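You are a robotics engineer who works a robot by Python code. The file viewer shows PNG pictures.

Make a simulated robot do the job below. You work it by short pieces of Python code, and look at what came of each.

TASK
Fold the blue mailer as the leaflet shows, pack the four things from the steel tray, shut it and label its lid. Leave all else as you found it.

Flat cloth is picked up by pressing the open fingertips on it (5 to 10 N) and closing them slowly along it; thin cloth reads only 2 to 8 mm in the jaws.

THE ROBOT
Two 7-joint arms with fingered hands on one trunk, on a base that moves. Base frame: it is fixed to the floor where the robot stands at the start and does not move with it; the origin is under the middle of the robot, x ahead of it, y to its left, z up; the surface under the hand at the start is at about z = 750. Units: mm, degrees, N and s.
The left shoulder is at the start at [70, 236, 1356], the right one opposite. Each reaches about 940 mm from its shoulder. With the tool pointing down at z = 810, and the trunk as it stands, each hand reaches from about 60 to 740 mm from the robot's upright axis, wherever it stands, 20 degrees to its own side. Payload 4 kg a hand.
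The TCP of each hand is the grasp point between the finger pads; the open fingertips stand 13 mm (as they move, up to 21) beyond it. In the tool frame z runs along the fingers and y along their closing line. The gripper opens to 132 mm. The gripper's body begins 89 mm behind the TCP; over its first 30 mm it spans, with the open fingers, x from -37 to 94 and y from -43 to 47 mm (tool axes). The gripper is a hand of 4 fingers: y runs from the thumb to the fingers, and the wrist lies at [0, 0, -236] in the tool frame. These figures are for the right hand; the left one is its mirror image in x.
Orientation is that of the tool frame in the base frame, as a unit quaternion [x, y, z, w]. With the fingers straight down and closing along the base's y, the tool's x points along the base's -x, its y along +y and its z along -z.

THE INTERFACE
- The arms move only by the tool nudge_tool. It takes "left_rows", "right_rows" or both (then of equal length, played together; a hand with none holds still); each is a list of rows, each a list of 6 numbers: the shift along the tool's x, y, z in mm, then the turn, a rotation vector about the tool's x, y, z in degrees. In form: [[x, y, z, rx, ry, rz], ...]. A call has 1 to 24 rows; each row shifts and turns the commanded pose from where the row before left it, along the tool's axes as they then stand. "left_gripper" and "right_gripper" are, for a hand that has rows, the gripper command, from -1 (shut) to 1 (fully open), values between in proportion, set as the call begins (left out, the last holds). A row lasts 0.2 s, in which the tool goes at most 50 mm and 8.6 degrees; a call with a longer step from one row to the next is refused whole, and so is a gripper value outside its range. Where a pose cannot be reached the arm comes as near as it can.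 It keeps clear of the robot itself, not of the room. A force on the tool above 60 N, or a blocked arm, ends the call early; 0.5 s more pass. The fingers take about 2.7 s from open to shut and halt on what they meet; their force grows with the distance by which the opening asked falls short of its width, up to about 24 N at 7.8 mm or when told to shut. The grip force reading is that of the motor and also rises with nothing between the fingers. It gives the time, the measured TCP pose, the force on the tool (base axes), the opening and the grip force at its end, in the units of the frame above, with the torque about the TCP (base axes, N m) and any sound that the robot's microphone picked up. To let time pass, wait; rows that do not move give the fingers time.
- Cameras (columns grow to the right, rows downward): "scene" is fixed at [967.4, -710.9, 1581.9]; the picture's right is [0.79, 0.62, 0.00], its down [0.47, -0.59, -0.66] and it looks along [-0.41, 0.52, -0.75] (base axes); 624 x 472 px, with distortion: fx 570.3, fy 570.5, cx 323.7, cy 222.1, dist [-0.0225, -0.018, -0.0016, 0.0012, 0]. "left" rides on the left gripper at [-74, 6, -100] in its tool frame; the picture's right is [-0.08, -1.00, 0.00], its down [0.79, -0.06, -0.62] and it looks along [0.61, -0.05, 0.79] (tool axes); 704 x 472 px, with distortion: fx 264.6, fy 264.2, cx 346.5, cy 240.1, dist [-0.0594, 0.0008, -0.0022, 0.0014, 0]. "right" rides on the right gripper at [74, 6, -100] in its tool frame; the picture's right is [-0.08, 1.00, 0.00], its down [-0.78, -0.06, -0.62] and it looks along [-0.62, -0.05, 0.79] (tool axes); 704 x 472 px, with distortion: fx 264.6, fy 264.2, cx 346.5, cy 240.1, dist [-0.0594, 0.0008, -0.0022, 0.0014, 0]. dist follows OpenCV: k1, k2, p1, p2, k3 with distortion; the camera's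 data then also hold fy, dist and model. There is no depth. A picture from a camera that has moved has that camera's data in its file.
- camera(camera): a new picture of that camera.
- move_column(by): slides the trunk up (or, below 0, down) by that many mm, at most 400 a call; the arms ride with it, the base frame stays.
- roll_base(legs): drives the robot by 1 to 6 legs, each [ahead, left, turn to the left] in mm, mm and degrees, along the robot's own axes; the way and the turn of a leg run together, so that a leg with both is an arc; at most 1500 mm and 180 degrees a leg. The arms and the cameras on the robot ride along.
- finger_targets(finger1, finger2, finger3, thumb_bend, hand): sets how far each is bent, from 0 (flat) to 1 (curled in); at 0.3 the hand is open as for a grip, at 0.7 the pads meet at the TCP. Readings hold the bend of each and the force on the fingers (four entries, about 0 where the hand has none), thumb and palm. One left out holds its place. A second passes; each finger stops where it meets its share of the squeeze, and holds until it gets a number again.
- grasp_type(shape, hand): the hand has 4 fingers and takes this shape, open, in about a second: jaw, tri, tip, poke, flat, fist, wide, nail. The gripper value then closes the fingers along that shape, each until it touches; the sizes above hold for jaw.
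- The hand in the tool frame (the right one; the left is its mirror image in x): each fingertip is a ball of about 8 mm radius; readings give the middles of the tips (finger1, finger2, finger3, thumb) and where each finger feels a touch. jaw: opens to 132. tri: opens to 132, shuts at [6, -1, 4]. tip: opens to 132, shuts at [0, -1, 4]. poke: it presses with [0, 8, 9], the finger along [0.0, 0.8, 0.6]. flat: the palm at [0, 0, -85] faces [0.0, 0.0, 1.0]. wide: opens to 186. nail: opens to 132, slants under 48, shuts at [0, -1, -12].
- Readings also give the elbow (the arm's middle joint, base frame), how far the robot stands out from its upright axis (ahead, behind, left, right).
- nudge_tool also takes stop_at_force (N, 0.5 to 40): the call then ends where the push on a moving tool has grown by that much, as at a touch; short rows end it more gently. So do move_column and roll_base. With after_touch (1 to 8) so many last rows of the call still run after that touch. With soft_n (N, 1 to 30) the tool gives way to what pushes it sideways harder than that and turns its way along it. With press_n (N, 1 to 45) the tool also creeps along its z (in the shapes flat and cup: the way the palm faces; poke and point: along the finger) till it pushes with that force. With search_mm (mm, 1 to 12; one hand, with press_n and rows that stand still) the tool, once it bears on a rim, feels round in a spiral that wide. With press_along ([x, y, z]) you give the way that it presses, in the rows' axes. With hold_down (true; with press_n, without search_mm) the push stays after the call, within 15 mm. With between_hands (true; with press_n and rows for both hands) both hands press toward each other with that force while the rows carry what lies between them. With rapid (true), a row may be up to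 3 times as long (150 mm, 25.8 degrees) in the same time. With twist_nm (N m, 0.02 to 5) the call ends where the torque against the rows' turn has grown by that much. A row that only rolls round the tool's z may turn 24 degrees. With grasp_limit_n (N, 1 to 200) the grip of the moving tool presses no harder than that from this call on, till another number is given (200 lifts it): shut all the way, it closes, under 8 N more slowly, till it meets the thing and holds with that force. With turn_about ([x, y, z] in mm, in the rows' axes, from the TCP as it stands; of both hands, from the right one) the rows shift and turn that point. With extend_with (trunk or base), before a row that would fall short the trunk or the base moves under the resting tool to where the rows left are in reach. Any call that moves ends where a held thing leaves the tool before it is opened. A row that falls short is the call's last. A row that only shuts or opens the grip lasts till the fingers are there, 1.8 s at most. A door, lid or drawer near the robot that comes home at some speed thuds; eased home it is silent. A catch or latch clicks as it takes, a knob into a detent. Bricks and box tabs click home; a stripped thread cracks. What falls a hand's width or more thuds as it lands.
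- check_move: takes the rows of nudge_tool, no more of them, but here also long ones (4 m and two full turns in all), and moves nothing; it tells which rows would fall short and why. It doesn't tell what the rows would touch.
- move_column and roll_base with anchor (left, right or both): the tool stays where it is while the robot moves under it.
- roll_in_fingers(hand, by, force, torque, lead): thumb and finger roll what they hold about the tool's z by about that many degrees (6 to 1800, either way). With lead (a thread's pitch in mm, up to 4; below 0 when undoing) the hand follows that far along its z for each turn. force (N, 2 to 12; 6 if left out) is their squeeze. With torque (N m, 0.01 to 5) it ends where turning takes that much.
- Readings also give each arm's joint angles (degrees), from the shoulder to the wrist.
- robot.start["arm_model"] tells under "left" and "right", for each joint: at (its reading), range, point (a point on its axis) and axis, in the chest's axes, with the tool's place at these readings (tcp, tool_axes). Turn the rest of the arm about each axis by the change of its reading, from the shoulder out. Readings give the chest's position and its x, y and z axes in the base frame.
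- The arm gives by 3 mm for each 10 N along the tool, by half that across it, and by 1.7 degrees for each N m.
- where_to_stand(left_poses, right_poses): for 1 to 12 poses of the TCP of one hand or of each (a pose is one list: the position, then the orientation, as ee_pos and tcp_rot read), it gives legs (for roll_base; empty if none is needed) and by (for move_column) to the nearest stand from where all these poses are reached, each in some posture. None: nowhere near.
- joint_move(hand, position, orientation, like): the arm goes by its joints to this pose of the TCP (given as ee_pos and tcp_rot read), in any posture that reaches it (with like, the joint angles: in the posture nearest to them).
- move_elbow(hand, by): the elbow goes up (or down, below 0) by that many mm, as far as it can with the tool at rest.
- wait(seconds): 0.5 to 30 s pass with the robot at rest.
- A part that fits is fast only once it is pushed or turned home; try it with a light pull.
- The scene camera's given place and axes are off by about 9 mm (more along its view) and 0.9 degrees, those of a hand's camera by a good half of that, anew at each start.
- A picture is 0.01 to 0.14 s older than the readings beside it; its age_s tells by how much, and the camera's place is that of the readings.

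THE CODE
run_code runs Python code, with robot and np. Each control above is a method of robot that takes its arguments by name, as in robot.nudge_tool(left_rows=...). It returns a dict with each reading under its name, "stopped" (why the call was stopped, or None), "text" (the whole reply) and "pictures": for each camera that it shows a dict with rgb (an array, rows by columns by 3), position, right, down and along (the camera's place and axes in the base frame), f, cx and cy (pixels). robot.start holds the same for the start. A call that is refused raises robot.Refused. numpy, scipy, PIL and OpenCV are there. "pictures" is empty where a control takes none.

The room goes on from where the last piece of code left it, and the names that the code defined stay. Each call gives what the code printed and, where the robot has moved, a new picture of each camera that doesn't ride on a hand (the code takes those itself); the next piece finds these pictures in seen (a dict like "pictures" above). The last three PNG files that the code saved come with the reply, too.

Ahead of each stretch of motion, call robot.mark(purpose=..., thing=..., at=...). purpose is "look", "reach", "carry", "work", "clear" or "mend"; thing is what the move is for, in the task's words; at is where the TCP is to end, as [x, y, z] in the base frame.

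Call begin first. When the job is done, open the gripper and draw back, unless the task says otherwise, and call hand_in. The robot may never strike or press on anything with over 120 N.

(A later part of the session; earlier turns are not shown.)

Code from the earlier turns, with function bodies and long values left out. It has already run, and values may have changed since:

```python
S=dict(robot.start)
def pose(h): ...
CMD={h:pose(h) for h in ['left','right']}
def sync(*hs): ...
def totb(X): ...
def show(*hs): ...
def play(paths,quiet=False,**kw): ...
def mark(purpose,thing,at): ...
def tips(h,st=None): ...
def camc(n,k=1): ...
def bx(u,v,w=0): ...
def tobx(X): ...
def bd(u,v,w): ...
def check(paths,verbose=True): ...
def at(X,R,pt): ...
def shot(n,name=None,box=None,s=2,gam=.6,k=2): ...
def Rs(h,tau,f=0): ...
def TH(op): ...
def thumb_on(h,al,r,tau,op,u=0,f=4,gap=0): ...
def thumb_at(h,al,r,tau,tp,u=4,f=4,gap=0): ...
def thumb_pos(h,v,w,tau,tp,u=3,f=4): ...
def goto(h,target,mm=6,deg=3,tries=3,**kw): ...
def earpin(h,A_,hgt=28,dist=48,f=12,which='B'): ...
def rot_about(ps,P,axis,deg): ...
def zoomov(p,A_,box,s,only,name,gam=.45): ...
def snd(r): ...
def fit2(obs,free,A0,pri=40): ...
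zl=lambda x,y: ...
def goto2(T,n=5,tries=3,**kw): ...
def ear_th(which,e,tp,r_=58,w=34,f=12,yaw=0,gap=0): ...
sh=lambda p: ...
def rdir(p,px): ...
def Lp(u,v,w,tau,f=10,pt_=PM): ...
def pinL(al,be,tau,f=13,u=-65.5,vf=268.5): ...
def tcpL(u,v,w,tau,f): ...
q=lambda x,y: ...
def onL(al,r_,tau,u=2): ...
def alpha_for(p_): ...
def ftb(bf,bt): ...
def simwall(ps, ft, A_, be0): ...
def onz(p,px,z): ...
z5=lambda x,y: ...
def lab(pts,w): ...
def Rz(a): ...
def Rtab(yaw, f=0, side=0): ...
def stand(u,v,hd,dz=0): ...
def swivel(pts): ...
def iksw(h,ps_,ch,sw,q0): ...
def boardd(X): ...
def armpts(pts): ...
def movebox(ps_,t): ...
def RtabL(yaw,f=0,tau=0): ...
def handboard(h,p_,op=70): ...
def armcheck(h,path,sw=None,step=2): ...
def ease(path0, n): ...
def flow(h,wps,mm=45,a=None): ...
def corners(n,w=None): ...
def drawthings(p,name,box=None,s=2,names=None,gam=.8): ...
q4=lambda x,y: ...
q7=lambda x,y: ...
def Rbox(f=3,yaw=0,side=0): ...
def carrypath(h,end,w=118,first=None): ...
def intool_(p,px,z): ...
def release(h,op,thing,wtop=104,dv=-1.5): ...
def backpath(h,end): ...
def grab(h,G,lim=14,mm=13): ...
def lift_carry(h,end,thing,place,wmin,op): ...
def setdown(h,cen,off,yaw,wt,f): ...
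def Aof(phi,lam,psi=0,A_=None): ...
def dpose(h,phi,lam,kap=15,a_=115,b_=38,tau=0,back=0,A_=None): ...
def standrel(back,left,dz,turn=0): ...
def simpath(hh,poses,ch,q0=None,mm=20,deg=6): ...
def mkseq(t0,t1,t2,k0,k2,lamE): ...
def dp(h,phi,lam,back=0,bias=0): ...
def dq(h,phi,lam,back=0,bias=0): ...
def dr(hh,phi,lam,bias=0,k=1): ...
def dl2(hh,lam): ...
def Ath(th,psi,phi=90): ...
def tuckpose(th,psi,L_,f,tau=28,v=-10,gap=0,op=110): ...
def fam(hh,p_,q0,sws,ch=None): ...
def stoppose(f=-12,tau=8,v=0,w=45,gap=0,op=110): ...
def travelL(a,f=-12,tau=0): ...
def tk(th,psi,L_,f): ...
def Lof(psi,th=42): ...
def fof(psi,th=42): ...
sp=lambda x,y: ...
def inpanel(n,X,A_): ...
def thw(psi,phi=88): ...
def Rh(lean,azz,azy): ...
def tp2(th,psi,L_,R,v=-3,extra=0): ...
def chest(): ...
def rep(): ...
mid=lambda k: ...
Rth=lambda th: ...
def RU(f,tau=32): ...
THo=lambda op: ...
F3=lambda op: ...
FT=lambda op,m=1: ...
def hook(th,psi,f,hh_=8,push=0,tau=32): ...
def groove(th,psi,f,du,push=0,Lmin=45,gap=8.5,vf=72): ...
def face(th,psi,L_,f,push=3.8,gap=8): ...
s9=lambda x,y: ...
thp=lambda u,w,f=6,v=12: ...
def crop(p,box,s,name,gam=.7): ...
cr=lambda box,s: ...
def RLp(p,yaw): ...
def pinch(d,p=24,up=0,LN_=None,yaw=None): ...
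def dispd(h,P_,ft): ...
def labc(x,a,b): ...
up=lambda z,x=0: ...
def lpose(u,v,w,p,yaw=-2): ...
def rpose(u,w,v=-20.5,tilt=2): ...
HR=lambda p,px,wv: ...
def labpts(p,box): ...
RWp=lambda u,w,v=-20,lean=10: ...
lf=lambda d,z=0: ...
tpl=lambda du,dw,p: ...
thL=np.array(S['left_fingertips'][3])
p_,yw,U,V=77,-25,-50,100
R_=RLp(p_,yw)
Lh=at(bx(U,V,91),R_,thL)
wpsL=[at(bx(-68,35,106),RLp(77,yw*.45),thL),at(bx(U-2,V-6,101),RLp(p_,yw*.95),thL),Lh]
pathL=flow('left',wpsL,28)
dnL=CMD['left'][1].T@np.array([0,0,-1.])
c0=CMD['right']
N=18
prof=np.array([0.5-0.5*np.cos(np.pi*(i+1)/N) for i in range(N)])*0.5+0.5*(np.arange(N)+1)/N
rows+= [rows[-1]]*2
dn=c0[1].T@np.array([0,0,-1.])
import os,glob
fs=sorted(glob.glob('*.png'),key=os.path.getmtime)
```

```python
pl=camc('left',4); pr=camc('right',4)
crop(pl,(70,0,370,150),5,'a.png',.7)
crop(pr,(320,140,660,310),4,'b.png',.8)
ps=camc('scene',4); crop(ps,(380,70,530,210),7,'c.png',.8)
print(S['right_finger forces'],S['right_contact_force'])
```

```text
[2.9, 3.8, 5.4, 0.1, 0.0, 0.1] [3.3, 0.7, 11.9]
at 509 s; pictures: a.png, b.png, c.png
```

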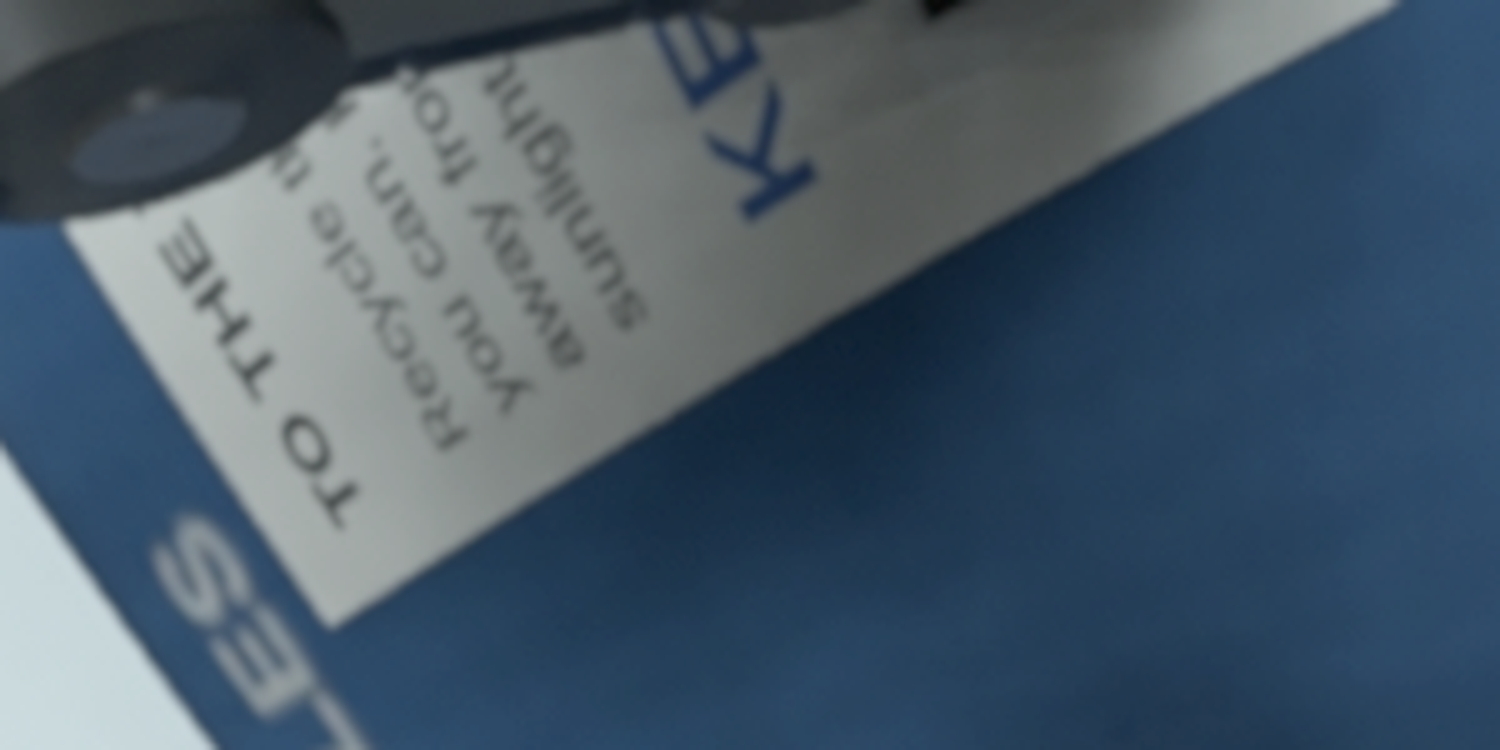

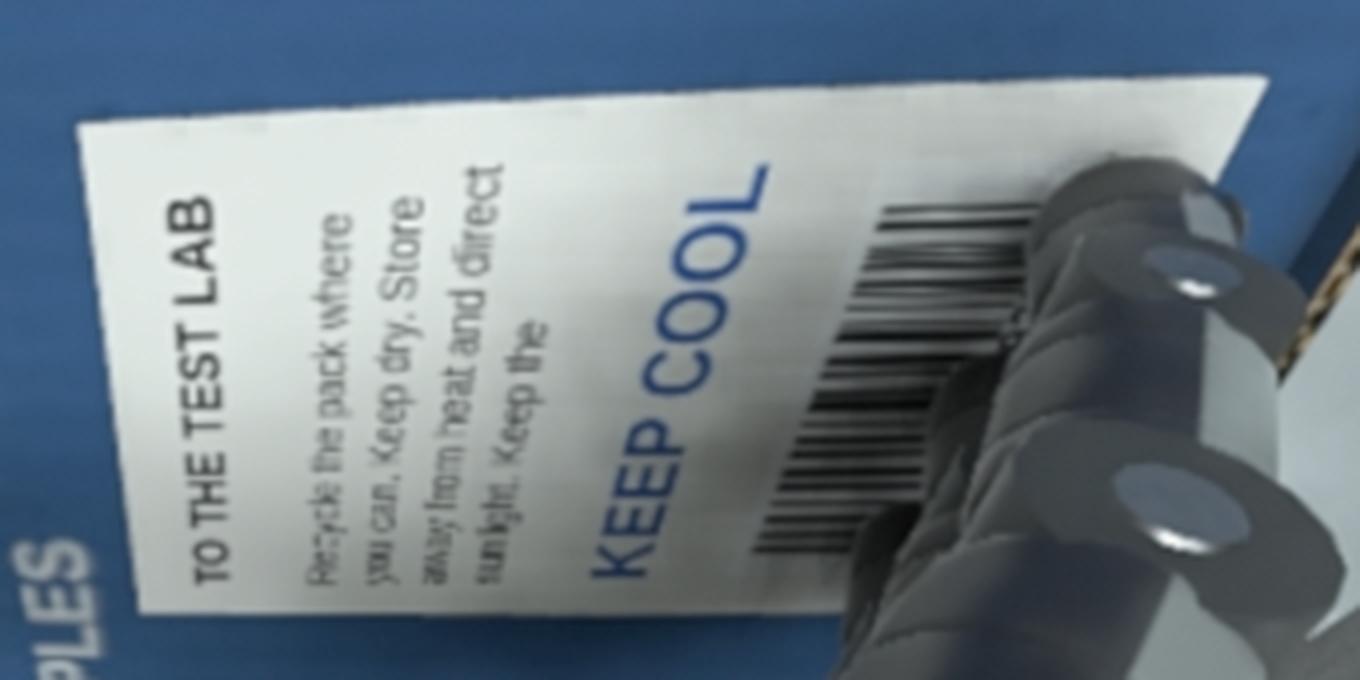

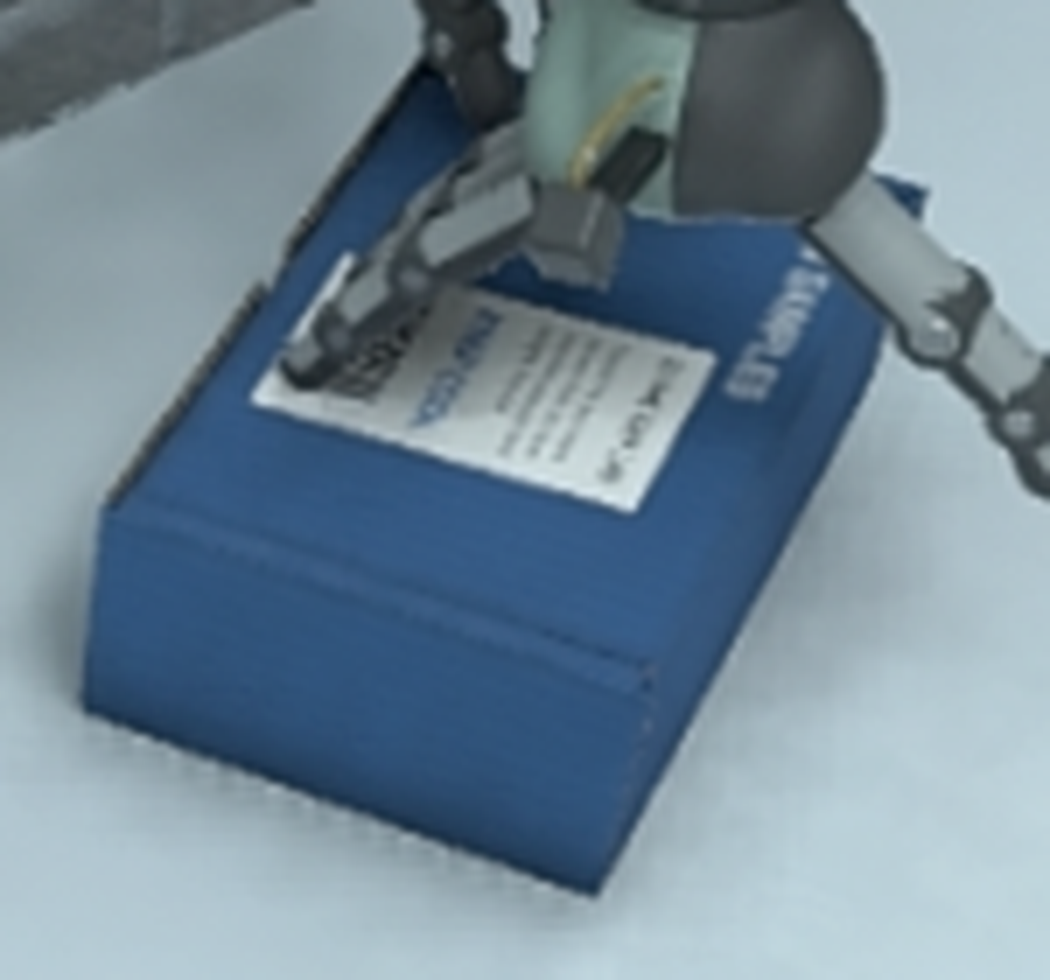

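```python
c0=CMD['right']
N=10
prof=np.array([0.5-0.5*np.cos(np.pi*(i+1)/N) for i in range(N)])
rows=[(c0[0]+bd(50*t,0,1.4*t),c0[1]) for t in prof]
rows+= [rows[-1]]*2
dn=c0[1].T@np.array([0,0,-1.])
mark('work','the label, rubbing it fast on the lid',rows[-1][0])
r=play({'right':rows},press_n=15,press_along=dn.tolist())
show()
for h in ['left','right']:
    print(h,'TCP',tobx(pose(h)[0]).round(1),'tips',tobx(tips(h)).round(1).tolist())
print(S.get('right_touch'),S.get('right_mean force'))
pl=shot('left',s=2); pr=shot('right',s=2)
# plan the withdrawal
sync()
cR=CMD['right']; cL=CMD['left']
wR=[(cR[0]+bd(0,0,30),cR[1]),(cR[0]+bd(-15,-35,100),cR[1]),(cR[0]+bd(-50,-130,150),cR[1])]
wL=[(cL[0]+bd(0,0,30),cL[1]),(cL[0]+bd(-15,25,95),cL[1]),(cL[0]+bd(-45,85,150),RLp(72,-20))]
pR=flow('right',wR,35); pL=flow('left',wL,35)
print(len(pR),len(pL)); check({'right':pR,'left':pL})
print(totb(wR[-1][0]),totb(wL[-1][0]))
```

```text
>> ["right joints allow a turn about the tool's z of: [260.0, -170.0]", 'stops so far: 3, the hardest at 62 N']
left tb [179.  320.1  93.4] dcmd [ 0.7 -0.6 -5.4] 0.5 F [3.8 1.  8.4] w 13.6 ff [0.1, 0.0, 0.0, 0.0, 8.9, 0.1] q [-25.  -9.   2. 114.   4. -78. -36.]
right tb [345.4 272.4  83.4] dcmd [-4.9 -1.  -4.5] 1.3 F [-4.4 -0.8 14.2] w 184.8 ff [5.8, 3.4, 4.6, 0.0, 0.0, 0.0] q [  61.   -7. -103.   54.  -62.  -24.  -30.]
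stopped None t 511.7
left TCP [-35.5  92.5  93.4] tips [[-31.4, 65.7, 91.1], [-21.8, 86.1, 91.7], [-12.4, 106.5, 92.3], [-48.0, 98.7, 86.7]]
right TCP [ 97.  -18.8  83.4] tips [[-5.2, -42.1, 83.0], [-5.2, -19.5, 84.4], [-5.5, 4.4, 83.1], [196.9, -19.2, 111.6]]
[[23.5, 101.4, -6.7], [-0.3, 102.9, -6.6], [-23.6, 101.8, -6.1], None] [-5.19, -0.46, 14.8]
9 8
9 rows: every row is in reach
left fingertips at the last pose, as now bent (base frame): [[479.0, 314.0, 989.0], [485.0, 337.0, 990.0], [488.0, 360.0, 989.0], [456.0, 342.0, 982.0]]
right fingertips at the last pose, as now bent (base frame): [[552.0, -2.0, 971.0], [548.0, 21.0, 972.0], [544.0, 43.0, 971.0], [746.0, 54.0, 1009.0]]
[352.7 133.3 233.4] [103.3 379.3 243.4]
at 512 s; pictures: scene, left.png, right.png
```

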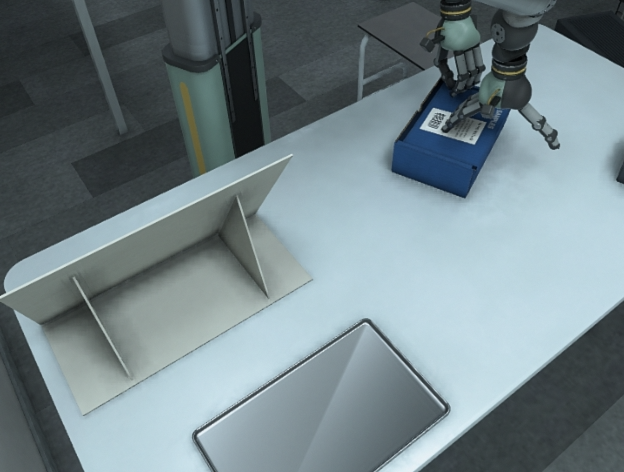

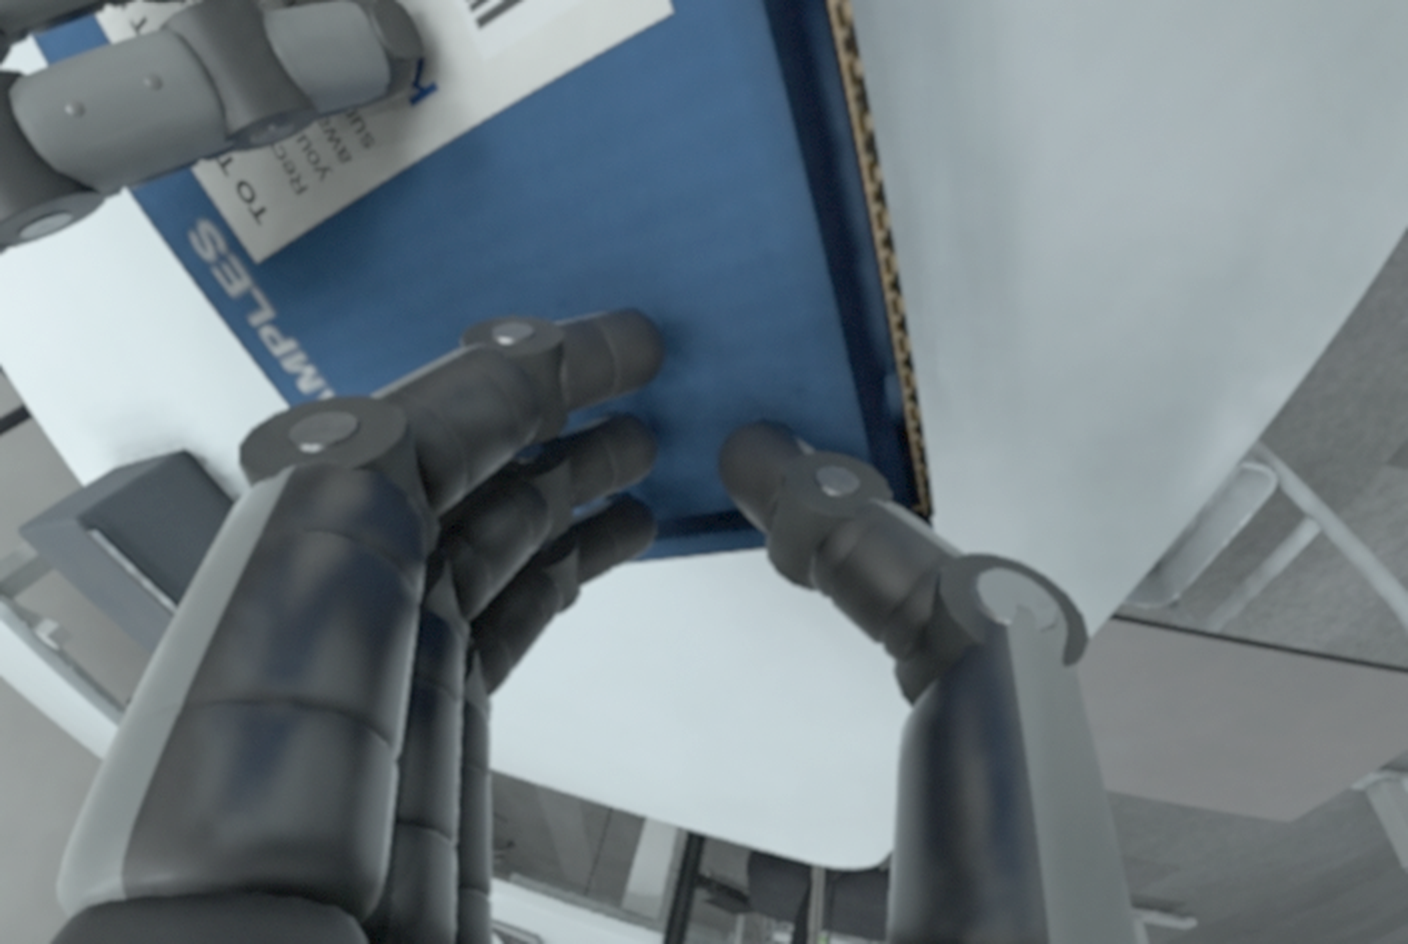

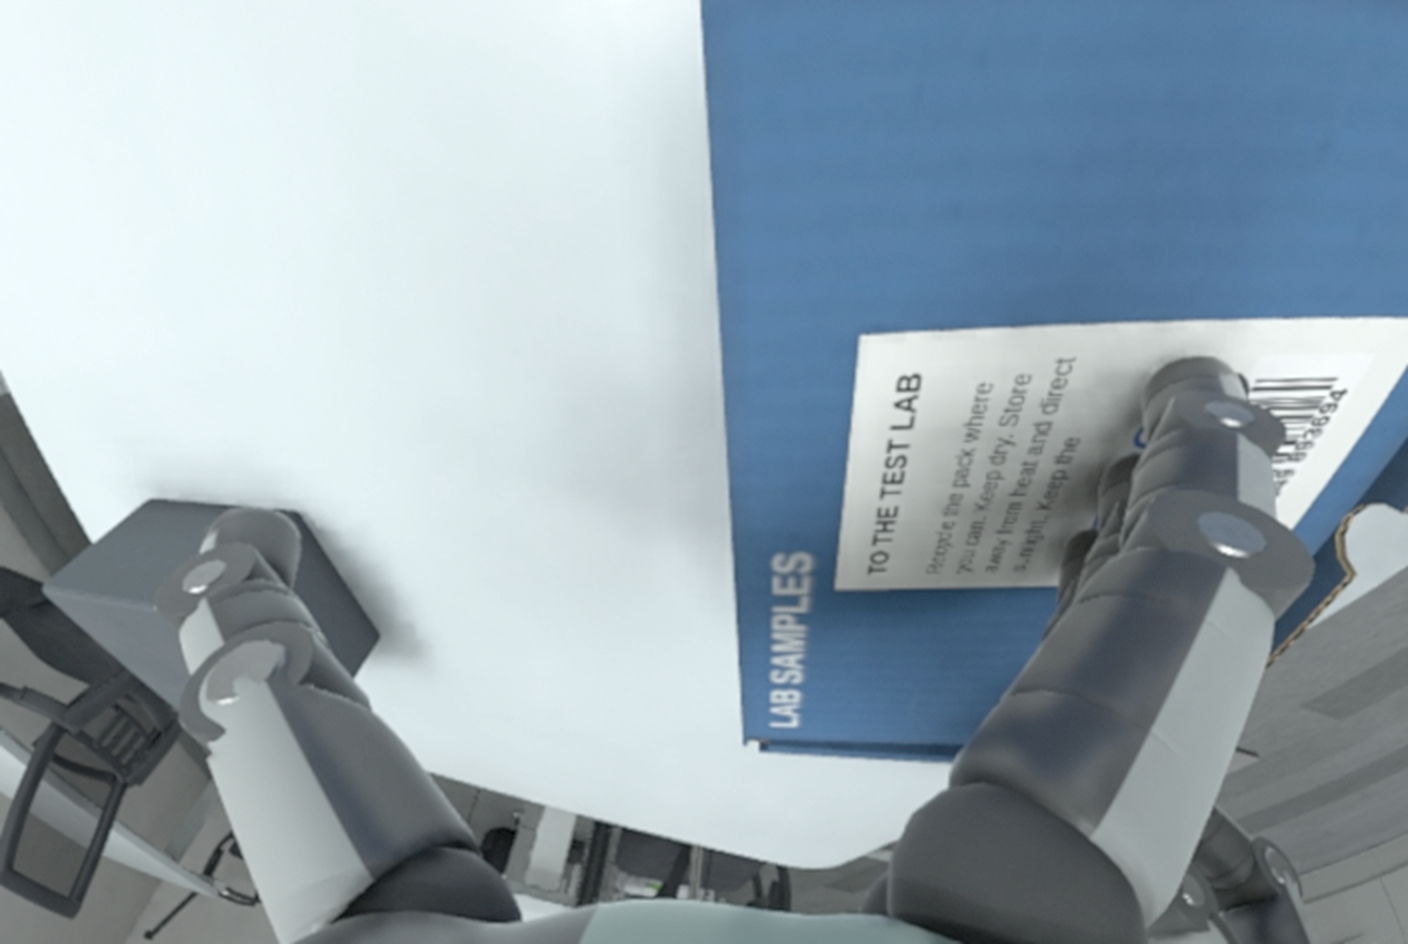

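```python
pl_b=camc('left',4); pr_b=camc('right',4); ps_b=camc('scene',4)
crop(pl_b,(300,0,520,300),3.5,'a.png',.6)
crop(pr_b,(340,230,704,400),3.5,'b.png',.8)
crop(ps_b,(380,70,530,210),7,'c.png',.8)
for nm,px,wv in [('lid front edge',(383,0),79),('lid front edge',(420,170),79),('F wall top',(421,0),80),('F wall top',(450,170),80),('label near left',(336,7),79),('label far left',(129,131),81)]:
    print(nm,HR(pl_b,px,wv))
```

```text
lid front edge [-70.6  25.4  79. ]
lid front edge [-70.   81.2  79. ]
F wall top [-81.1  29.5  80. ]
F wall top [-80.9  83.5  80. ]
label near left [-56.3  21.7  79. ]
label far left [58.5 24.4 81. ]
at 512 s; pictures: a.png, b.png, c.png
```

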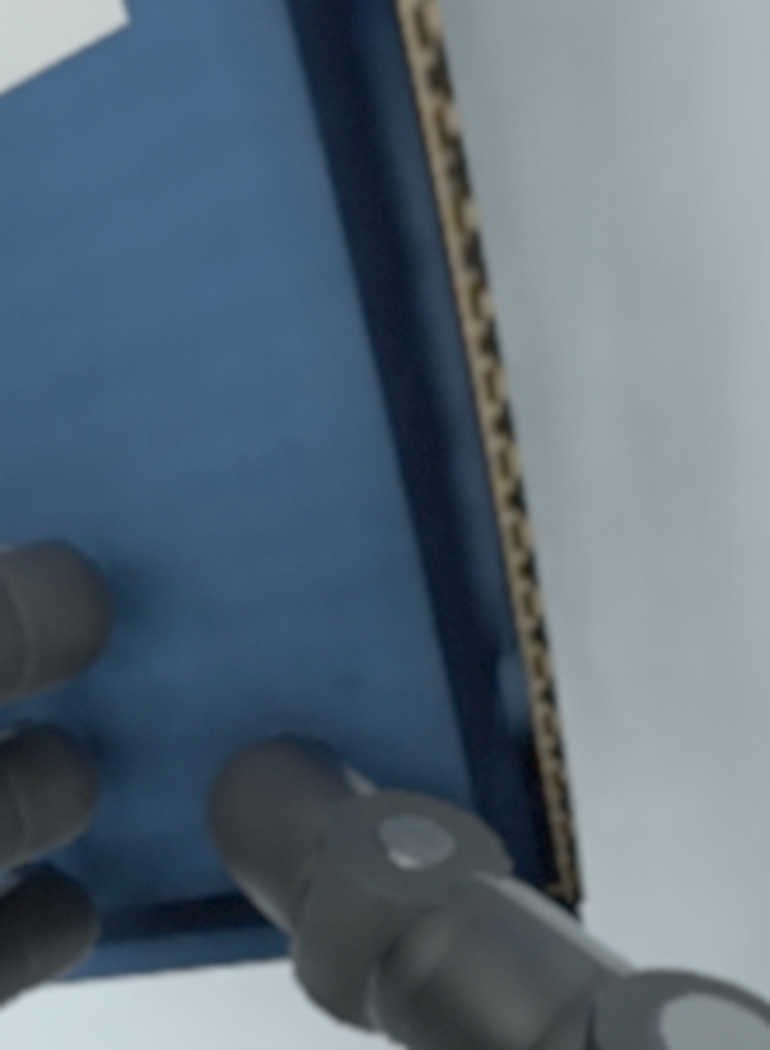

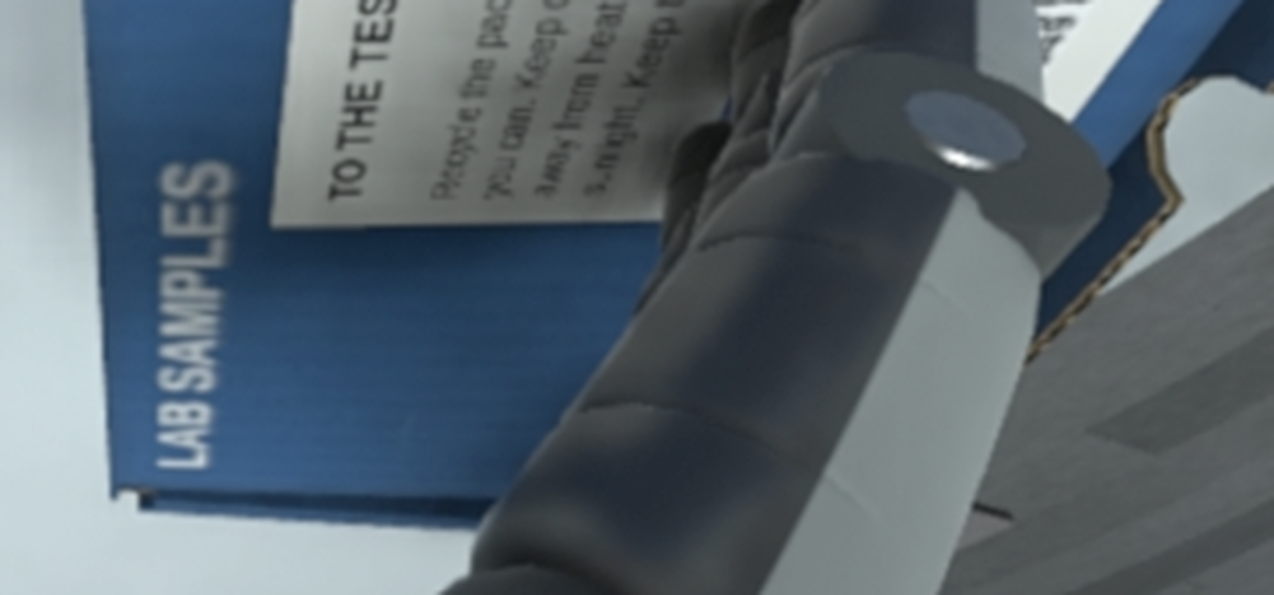

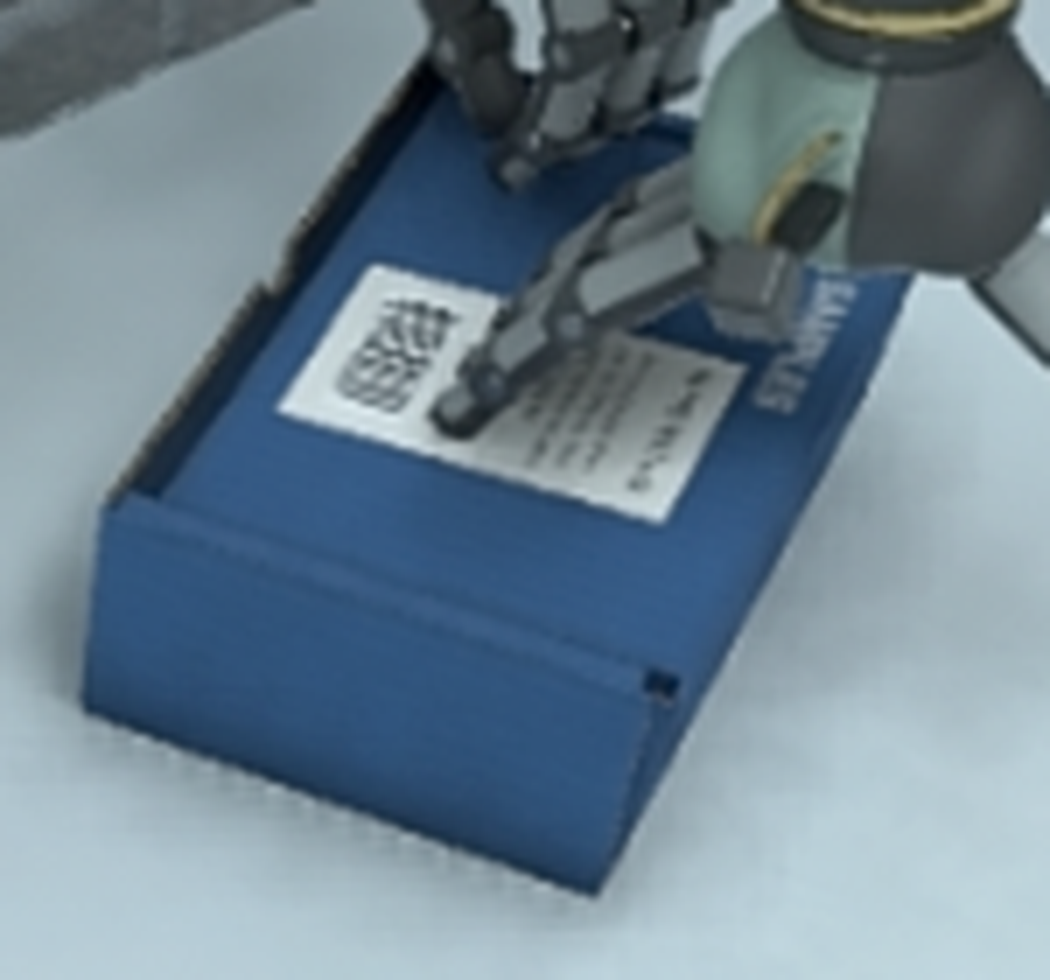

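```python
cR=CMD['right']; cL=CMD['left']
N=7
prof=np.array([0.5-0.5*np.cos(np.pi*(i+1)/N) for i in range(N)])
rowsR=[(cR[0]+bd(-17*t,0,0),cR[1]) for t in prof]; rowsR+=[rowsR[-1]]
rowsL=[(cL[0]+bd(-7*t,0,0),cL[1]) for t in prof]; rowsL+=[rowsL[-1]]
dR=cR[1].T@np.array([0,0,-1.]); dL=cL[1].T@np.array([0,0,-1.]); print(dR,dL)
da=(dR+dL)/np.linalg.norm(dR+dL)
mark('mend','the mailer\'s lid, sliding it home again',rowsR[-1][0])
r=play({'right':rowsR,'left':rowsL},press_n=10,press_along=da.tolist())
show()
for h in ['left','right']:
    print(h,'TCP',tobx(pose(h)[0]).round(1),'tips',tobx(tips(h)).round(1).tolist())
pl=shot('left',s=2); pr=shot('right',s=2); ps=camc('scene',4); crop(ps,(380,70,530,210),7,'c.png',.8)
```

```text
[0.  0.1 1. ] [-0.  -0.2  1. ]
>> ["left joints allow a turn about the tool's z of: [260.0, 0.0]", "right joints allow a turn about the tool's z of: [280.0, -180.0]", 'stops so far: 3, the hardest at 62 N']
left tb [172.6 317.   95.2] dcmd [-0.  -0.3  1.8] 0.2 F [ 1.8 -0.5 12.5] w 13.6 ff [0.0, 0.0, 0.1, 0.1, 12.7, 0.1] q [-26.  -9.   2. 116.   4. -78. -36.]
right tb [335.  266.3  85.5] dcmd [5.1 0.8 2.1] 1.0 F [2.8 2.6 9.3] w 185.2 ff [1.4, 1.2, 6.9, 0.1, 0.0, 0.1] q [  61.   -6. -103.   59.  -62.  -27.  -26.]
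stopped None t 513.8
left TCP [-42.6  92.3  95.2] tips [[-38.6, 65.5, 92.8], [-29.0, 85.9, 93.5], [-19.5, 106.3, 94.0], [-56.1, 98.5, 88.6]]
right TCP [ 85.  -20.1  85.5] tips [[-19.7, -42.5, 85.3], [-19.9, -20.4, 85.9], [-17.5, 3.0, 84.0], [184.5, -21.0, 115.2]]
at 514 s; pictures: scene, left.png, right.png, c.png
```

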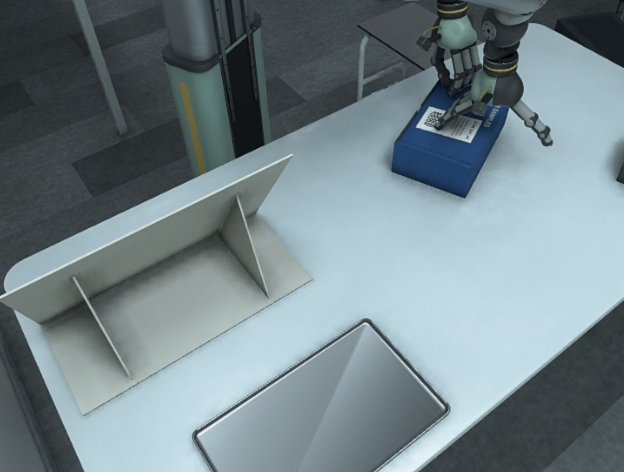

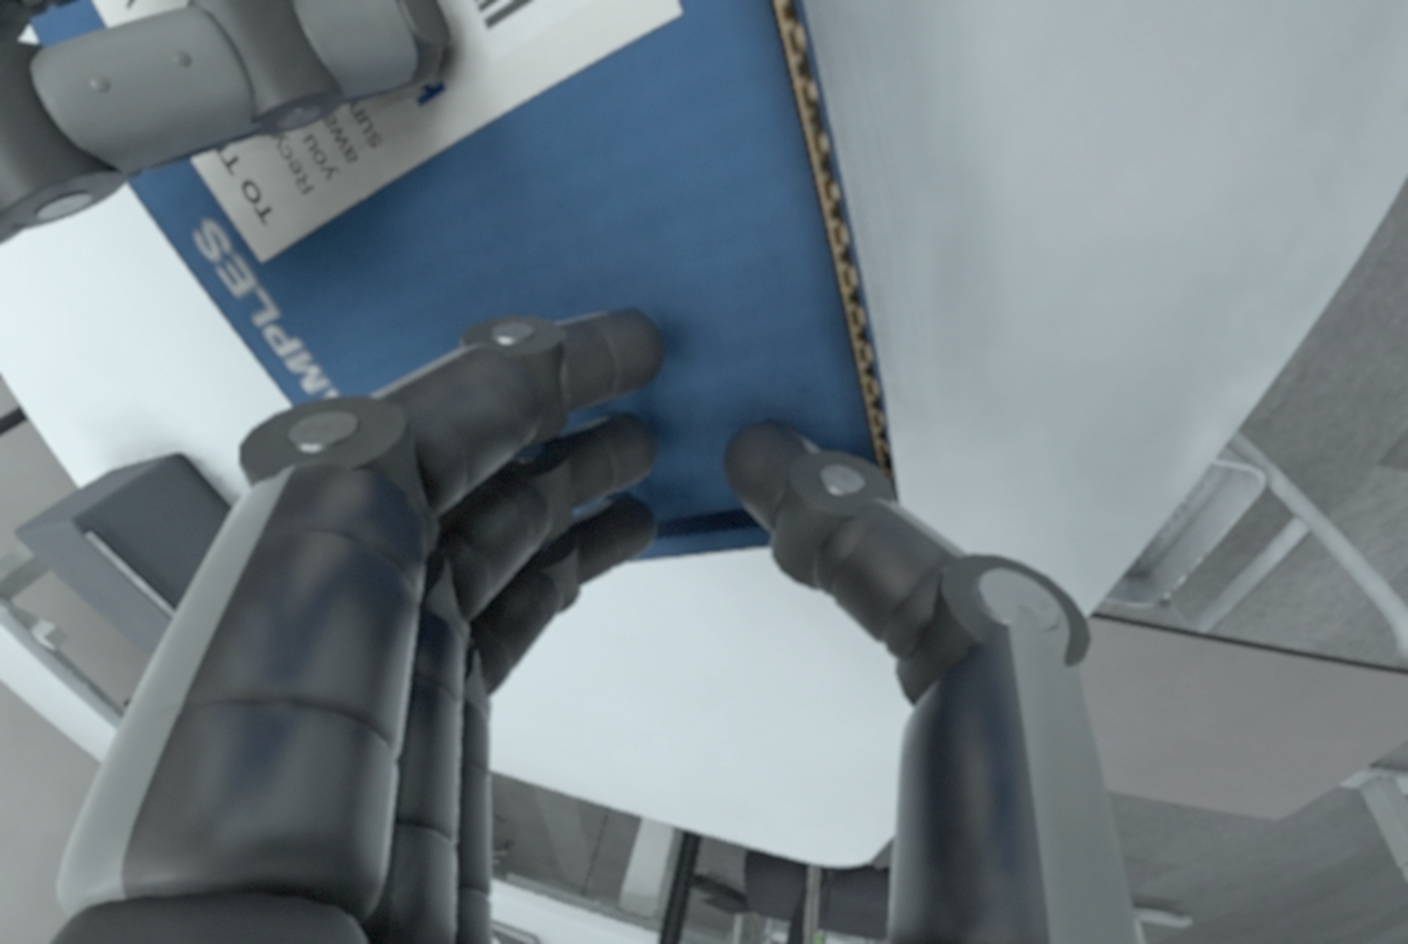

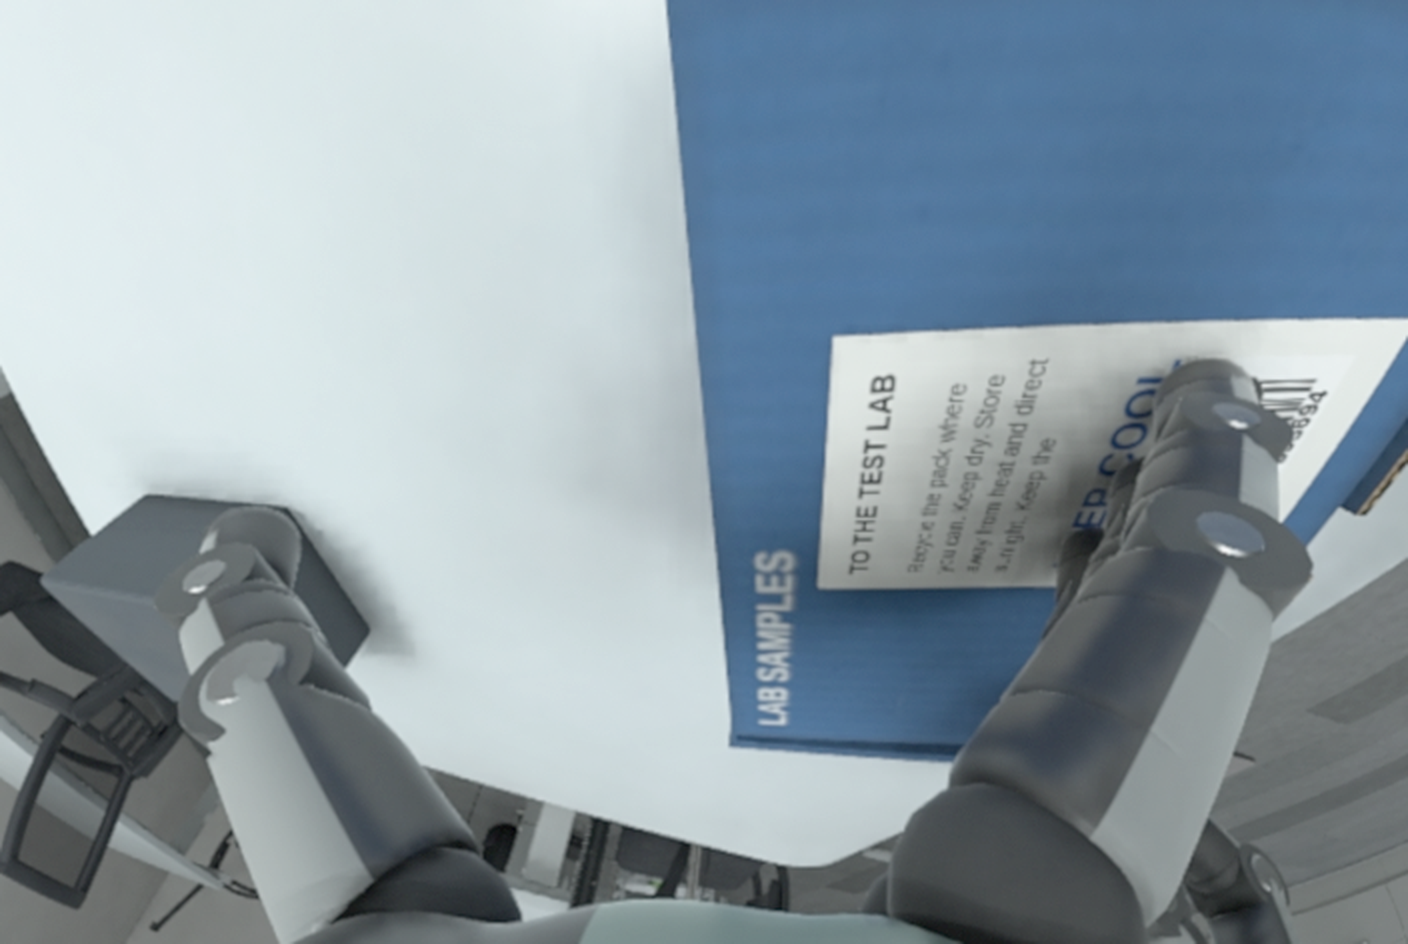

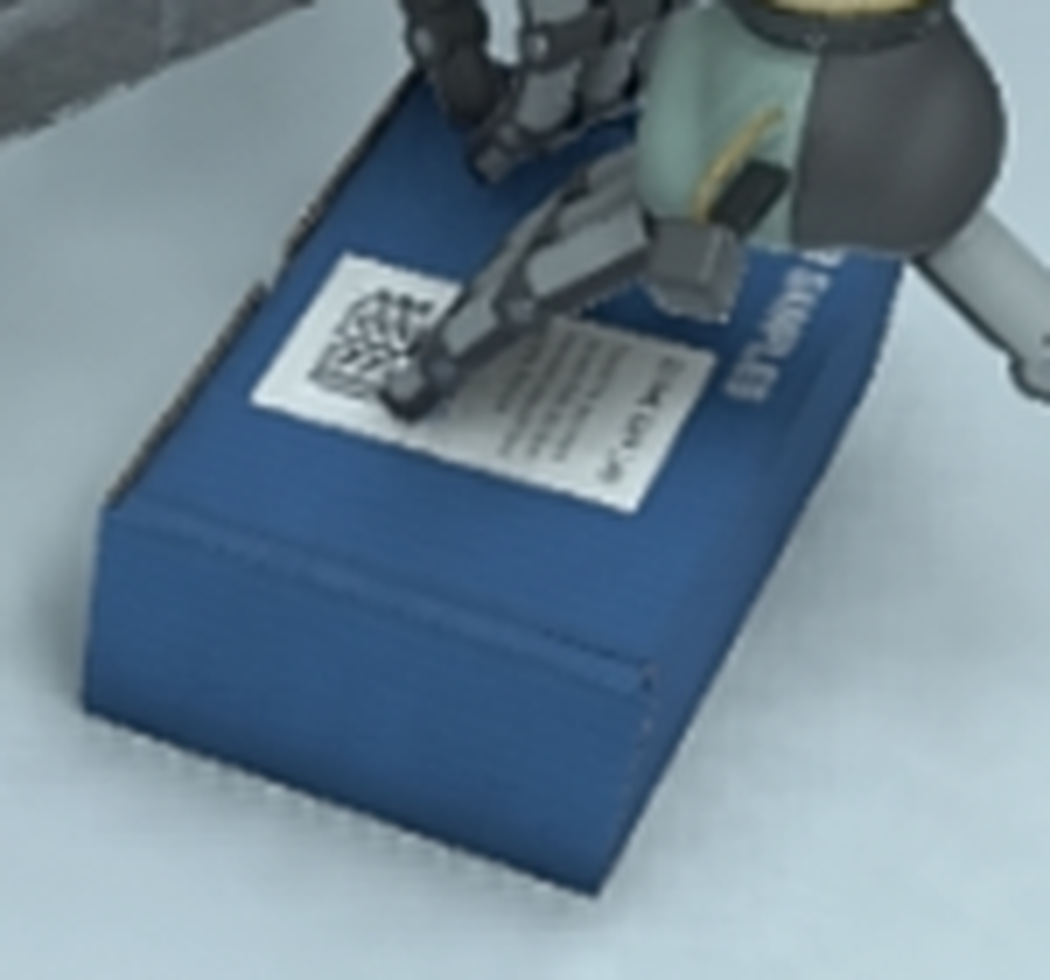

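```python
sync()
cR=CMD['right']; cL=CMD['left']
hs=[4,12,26,42,52]
rowsR=[(cR[0]+bd(0,0,h),cR[1]) for h in hs]
rowsL=[(cL[0]+bd(0,0,h),cL[1]) for h in hs]
mark('clear','the mailer and its label',rowsR[-1][0])
r=play({'right':rowsR,'left':rowsL})
show()
pl=shot('left',s=2,k=4); pr=shot('right',s=2,k=4); ps=camc('scene',4); crop(ps,(380,70,530,210),7,'c.png',.8)
```

```text
>> ["left joints allow a turn about the tool's z of: [50.0, -260.0]", "right joints allow a turn about the tool's z of: [310.0, -180.0]", 'stops so far: 3, the hardest at 62 N']
left tb [170.7 315.4 141.1] dcmd [-1.9 -1.5 -6.1] 0.3 F [-0.6  0.3 -0.3] w 14.0 ff [0.0, 0.0, 0.0, 0.0, 0.0, 0.0] q [-27.  -7.  -1. 123.   5. -85. -34.]
right tb [334.1 263.5 133.8] dcmd [-0.8 -2.8 -3.7] 2.0 F [ 0.  -0.1 -0.7] w 184.9 ff [0.0, 0.0, 0.0, 0.0, 0.1, 0.1] q [  64.   -3. -100.   70.  -69.  -30.  -19.]
stopped None t 515.5
at 515 s; pictures: scene, left.png, right.png, c.png
```

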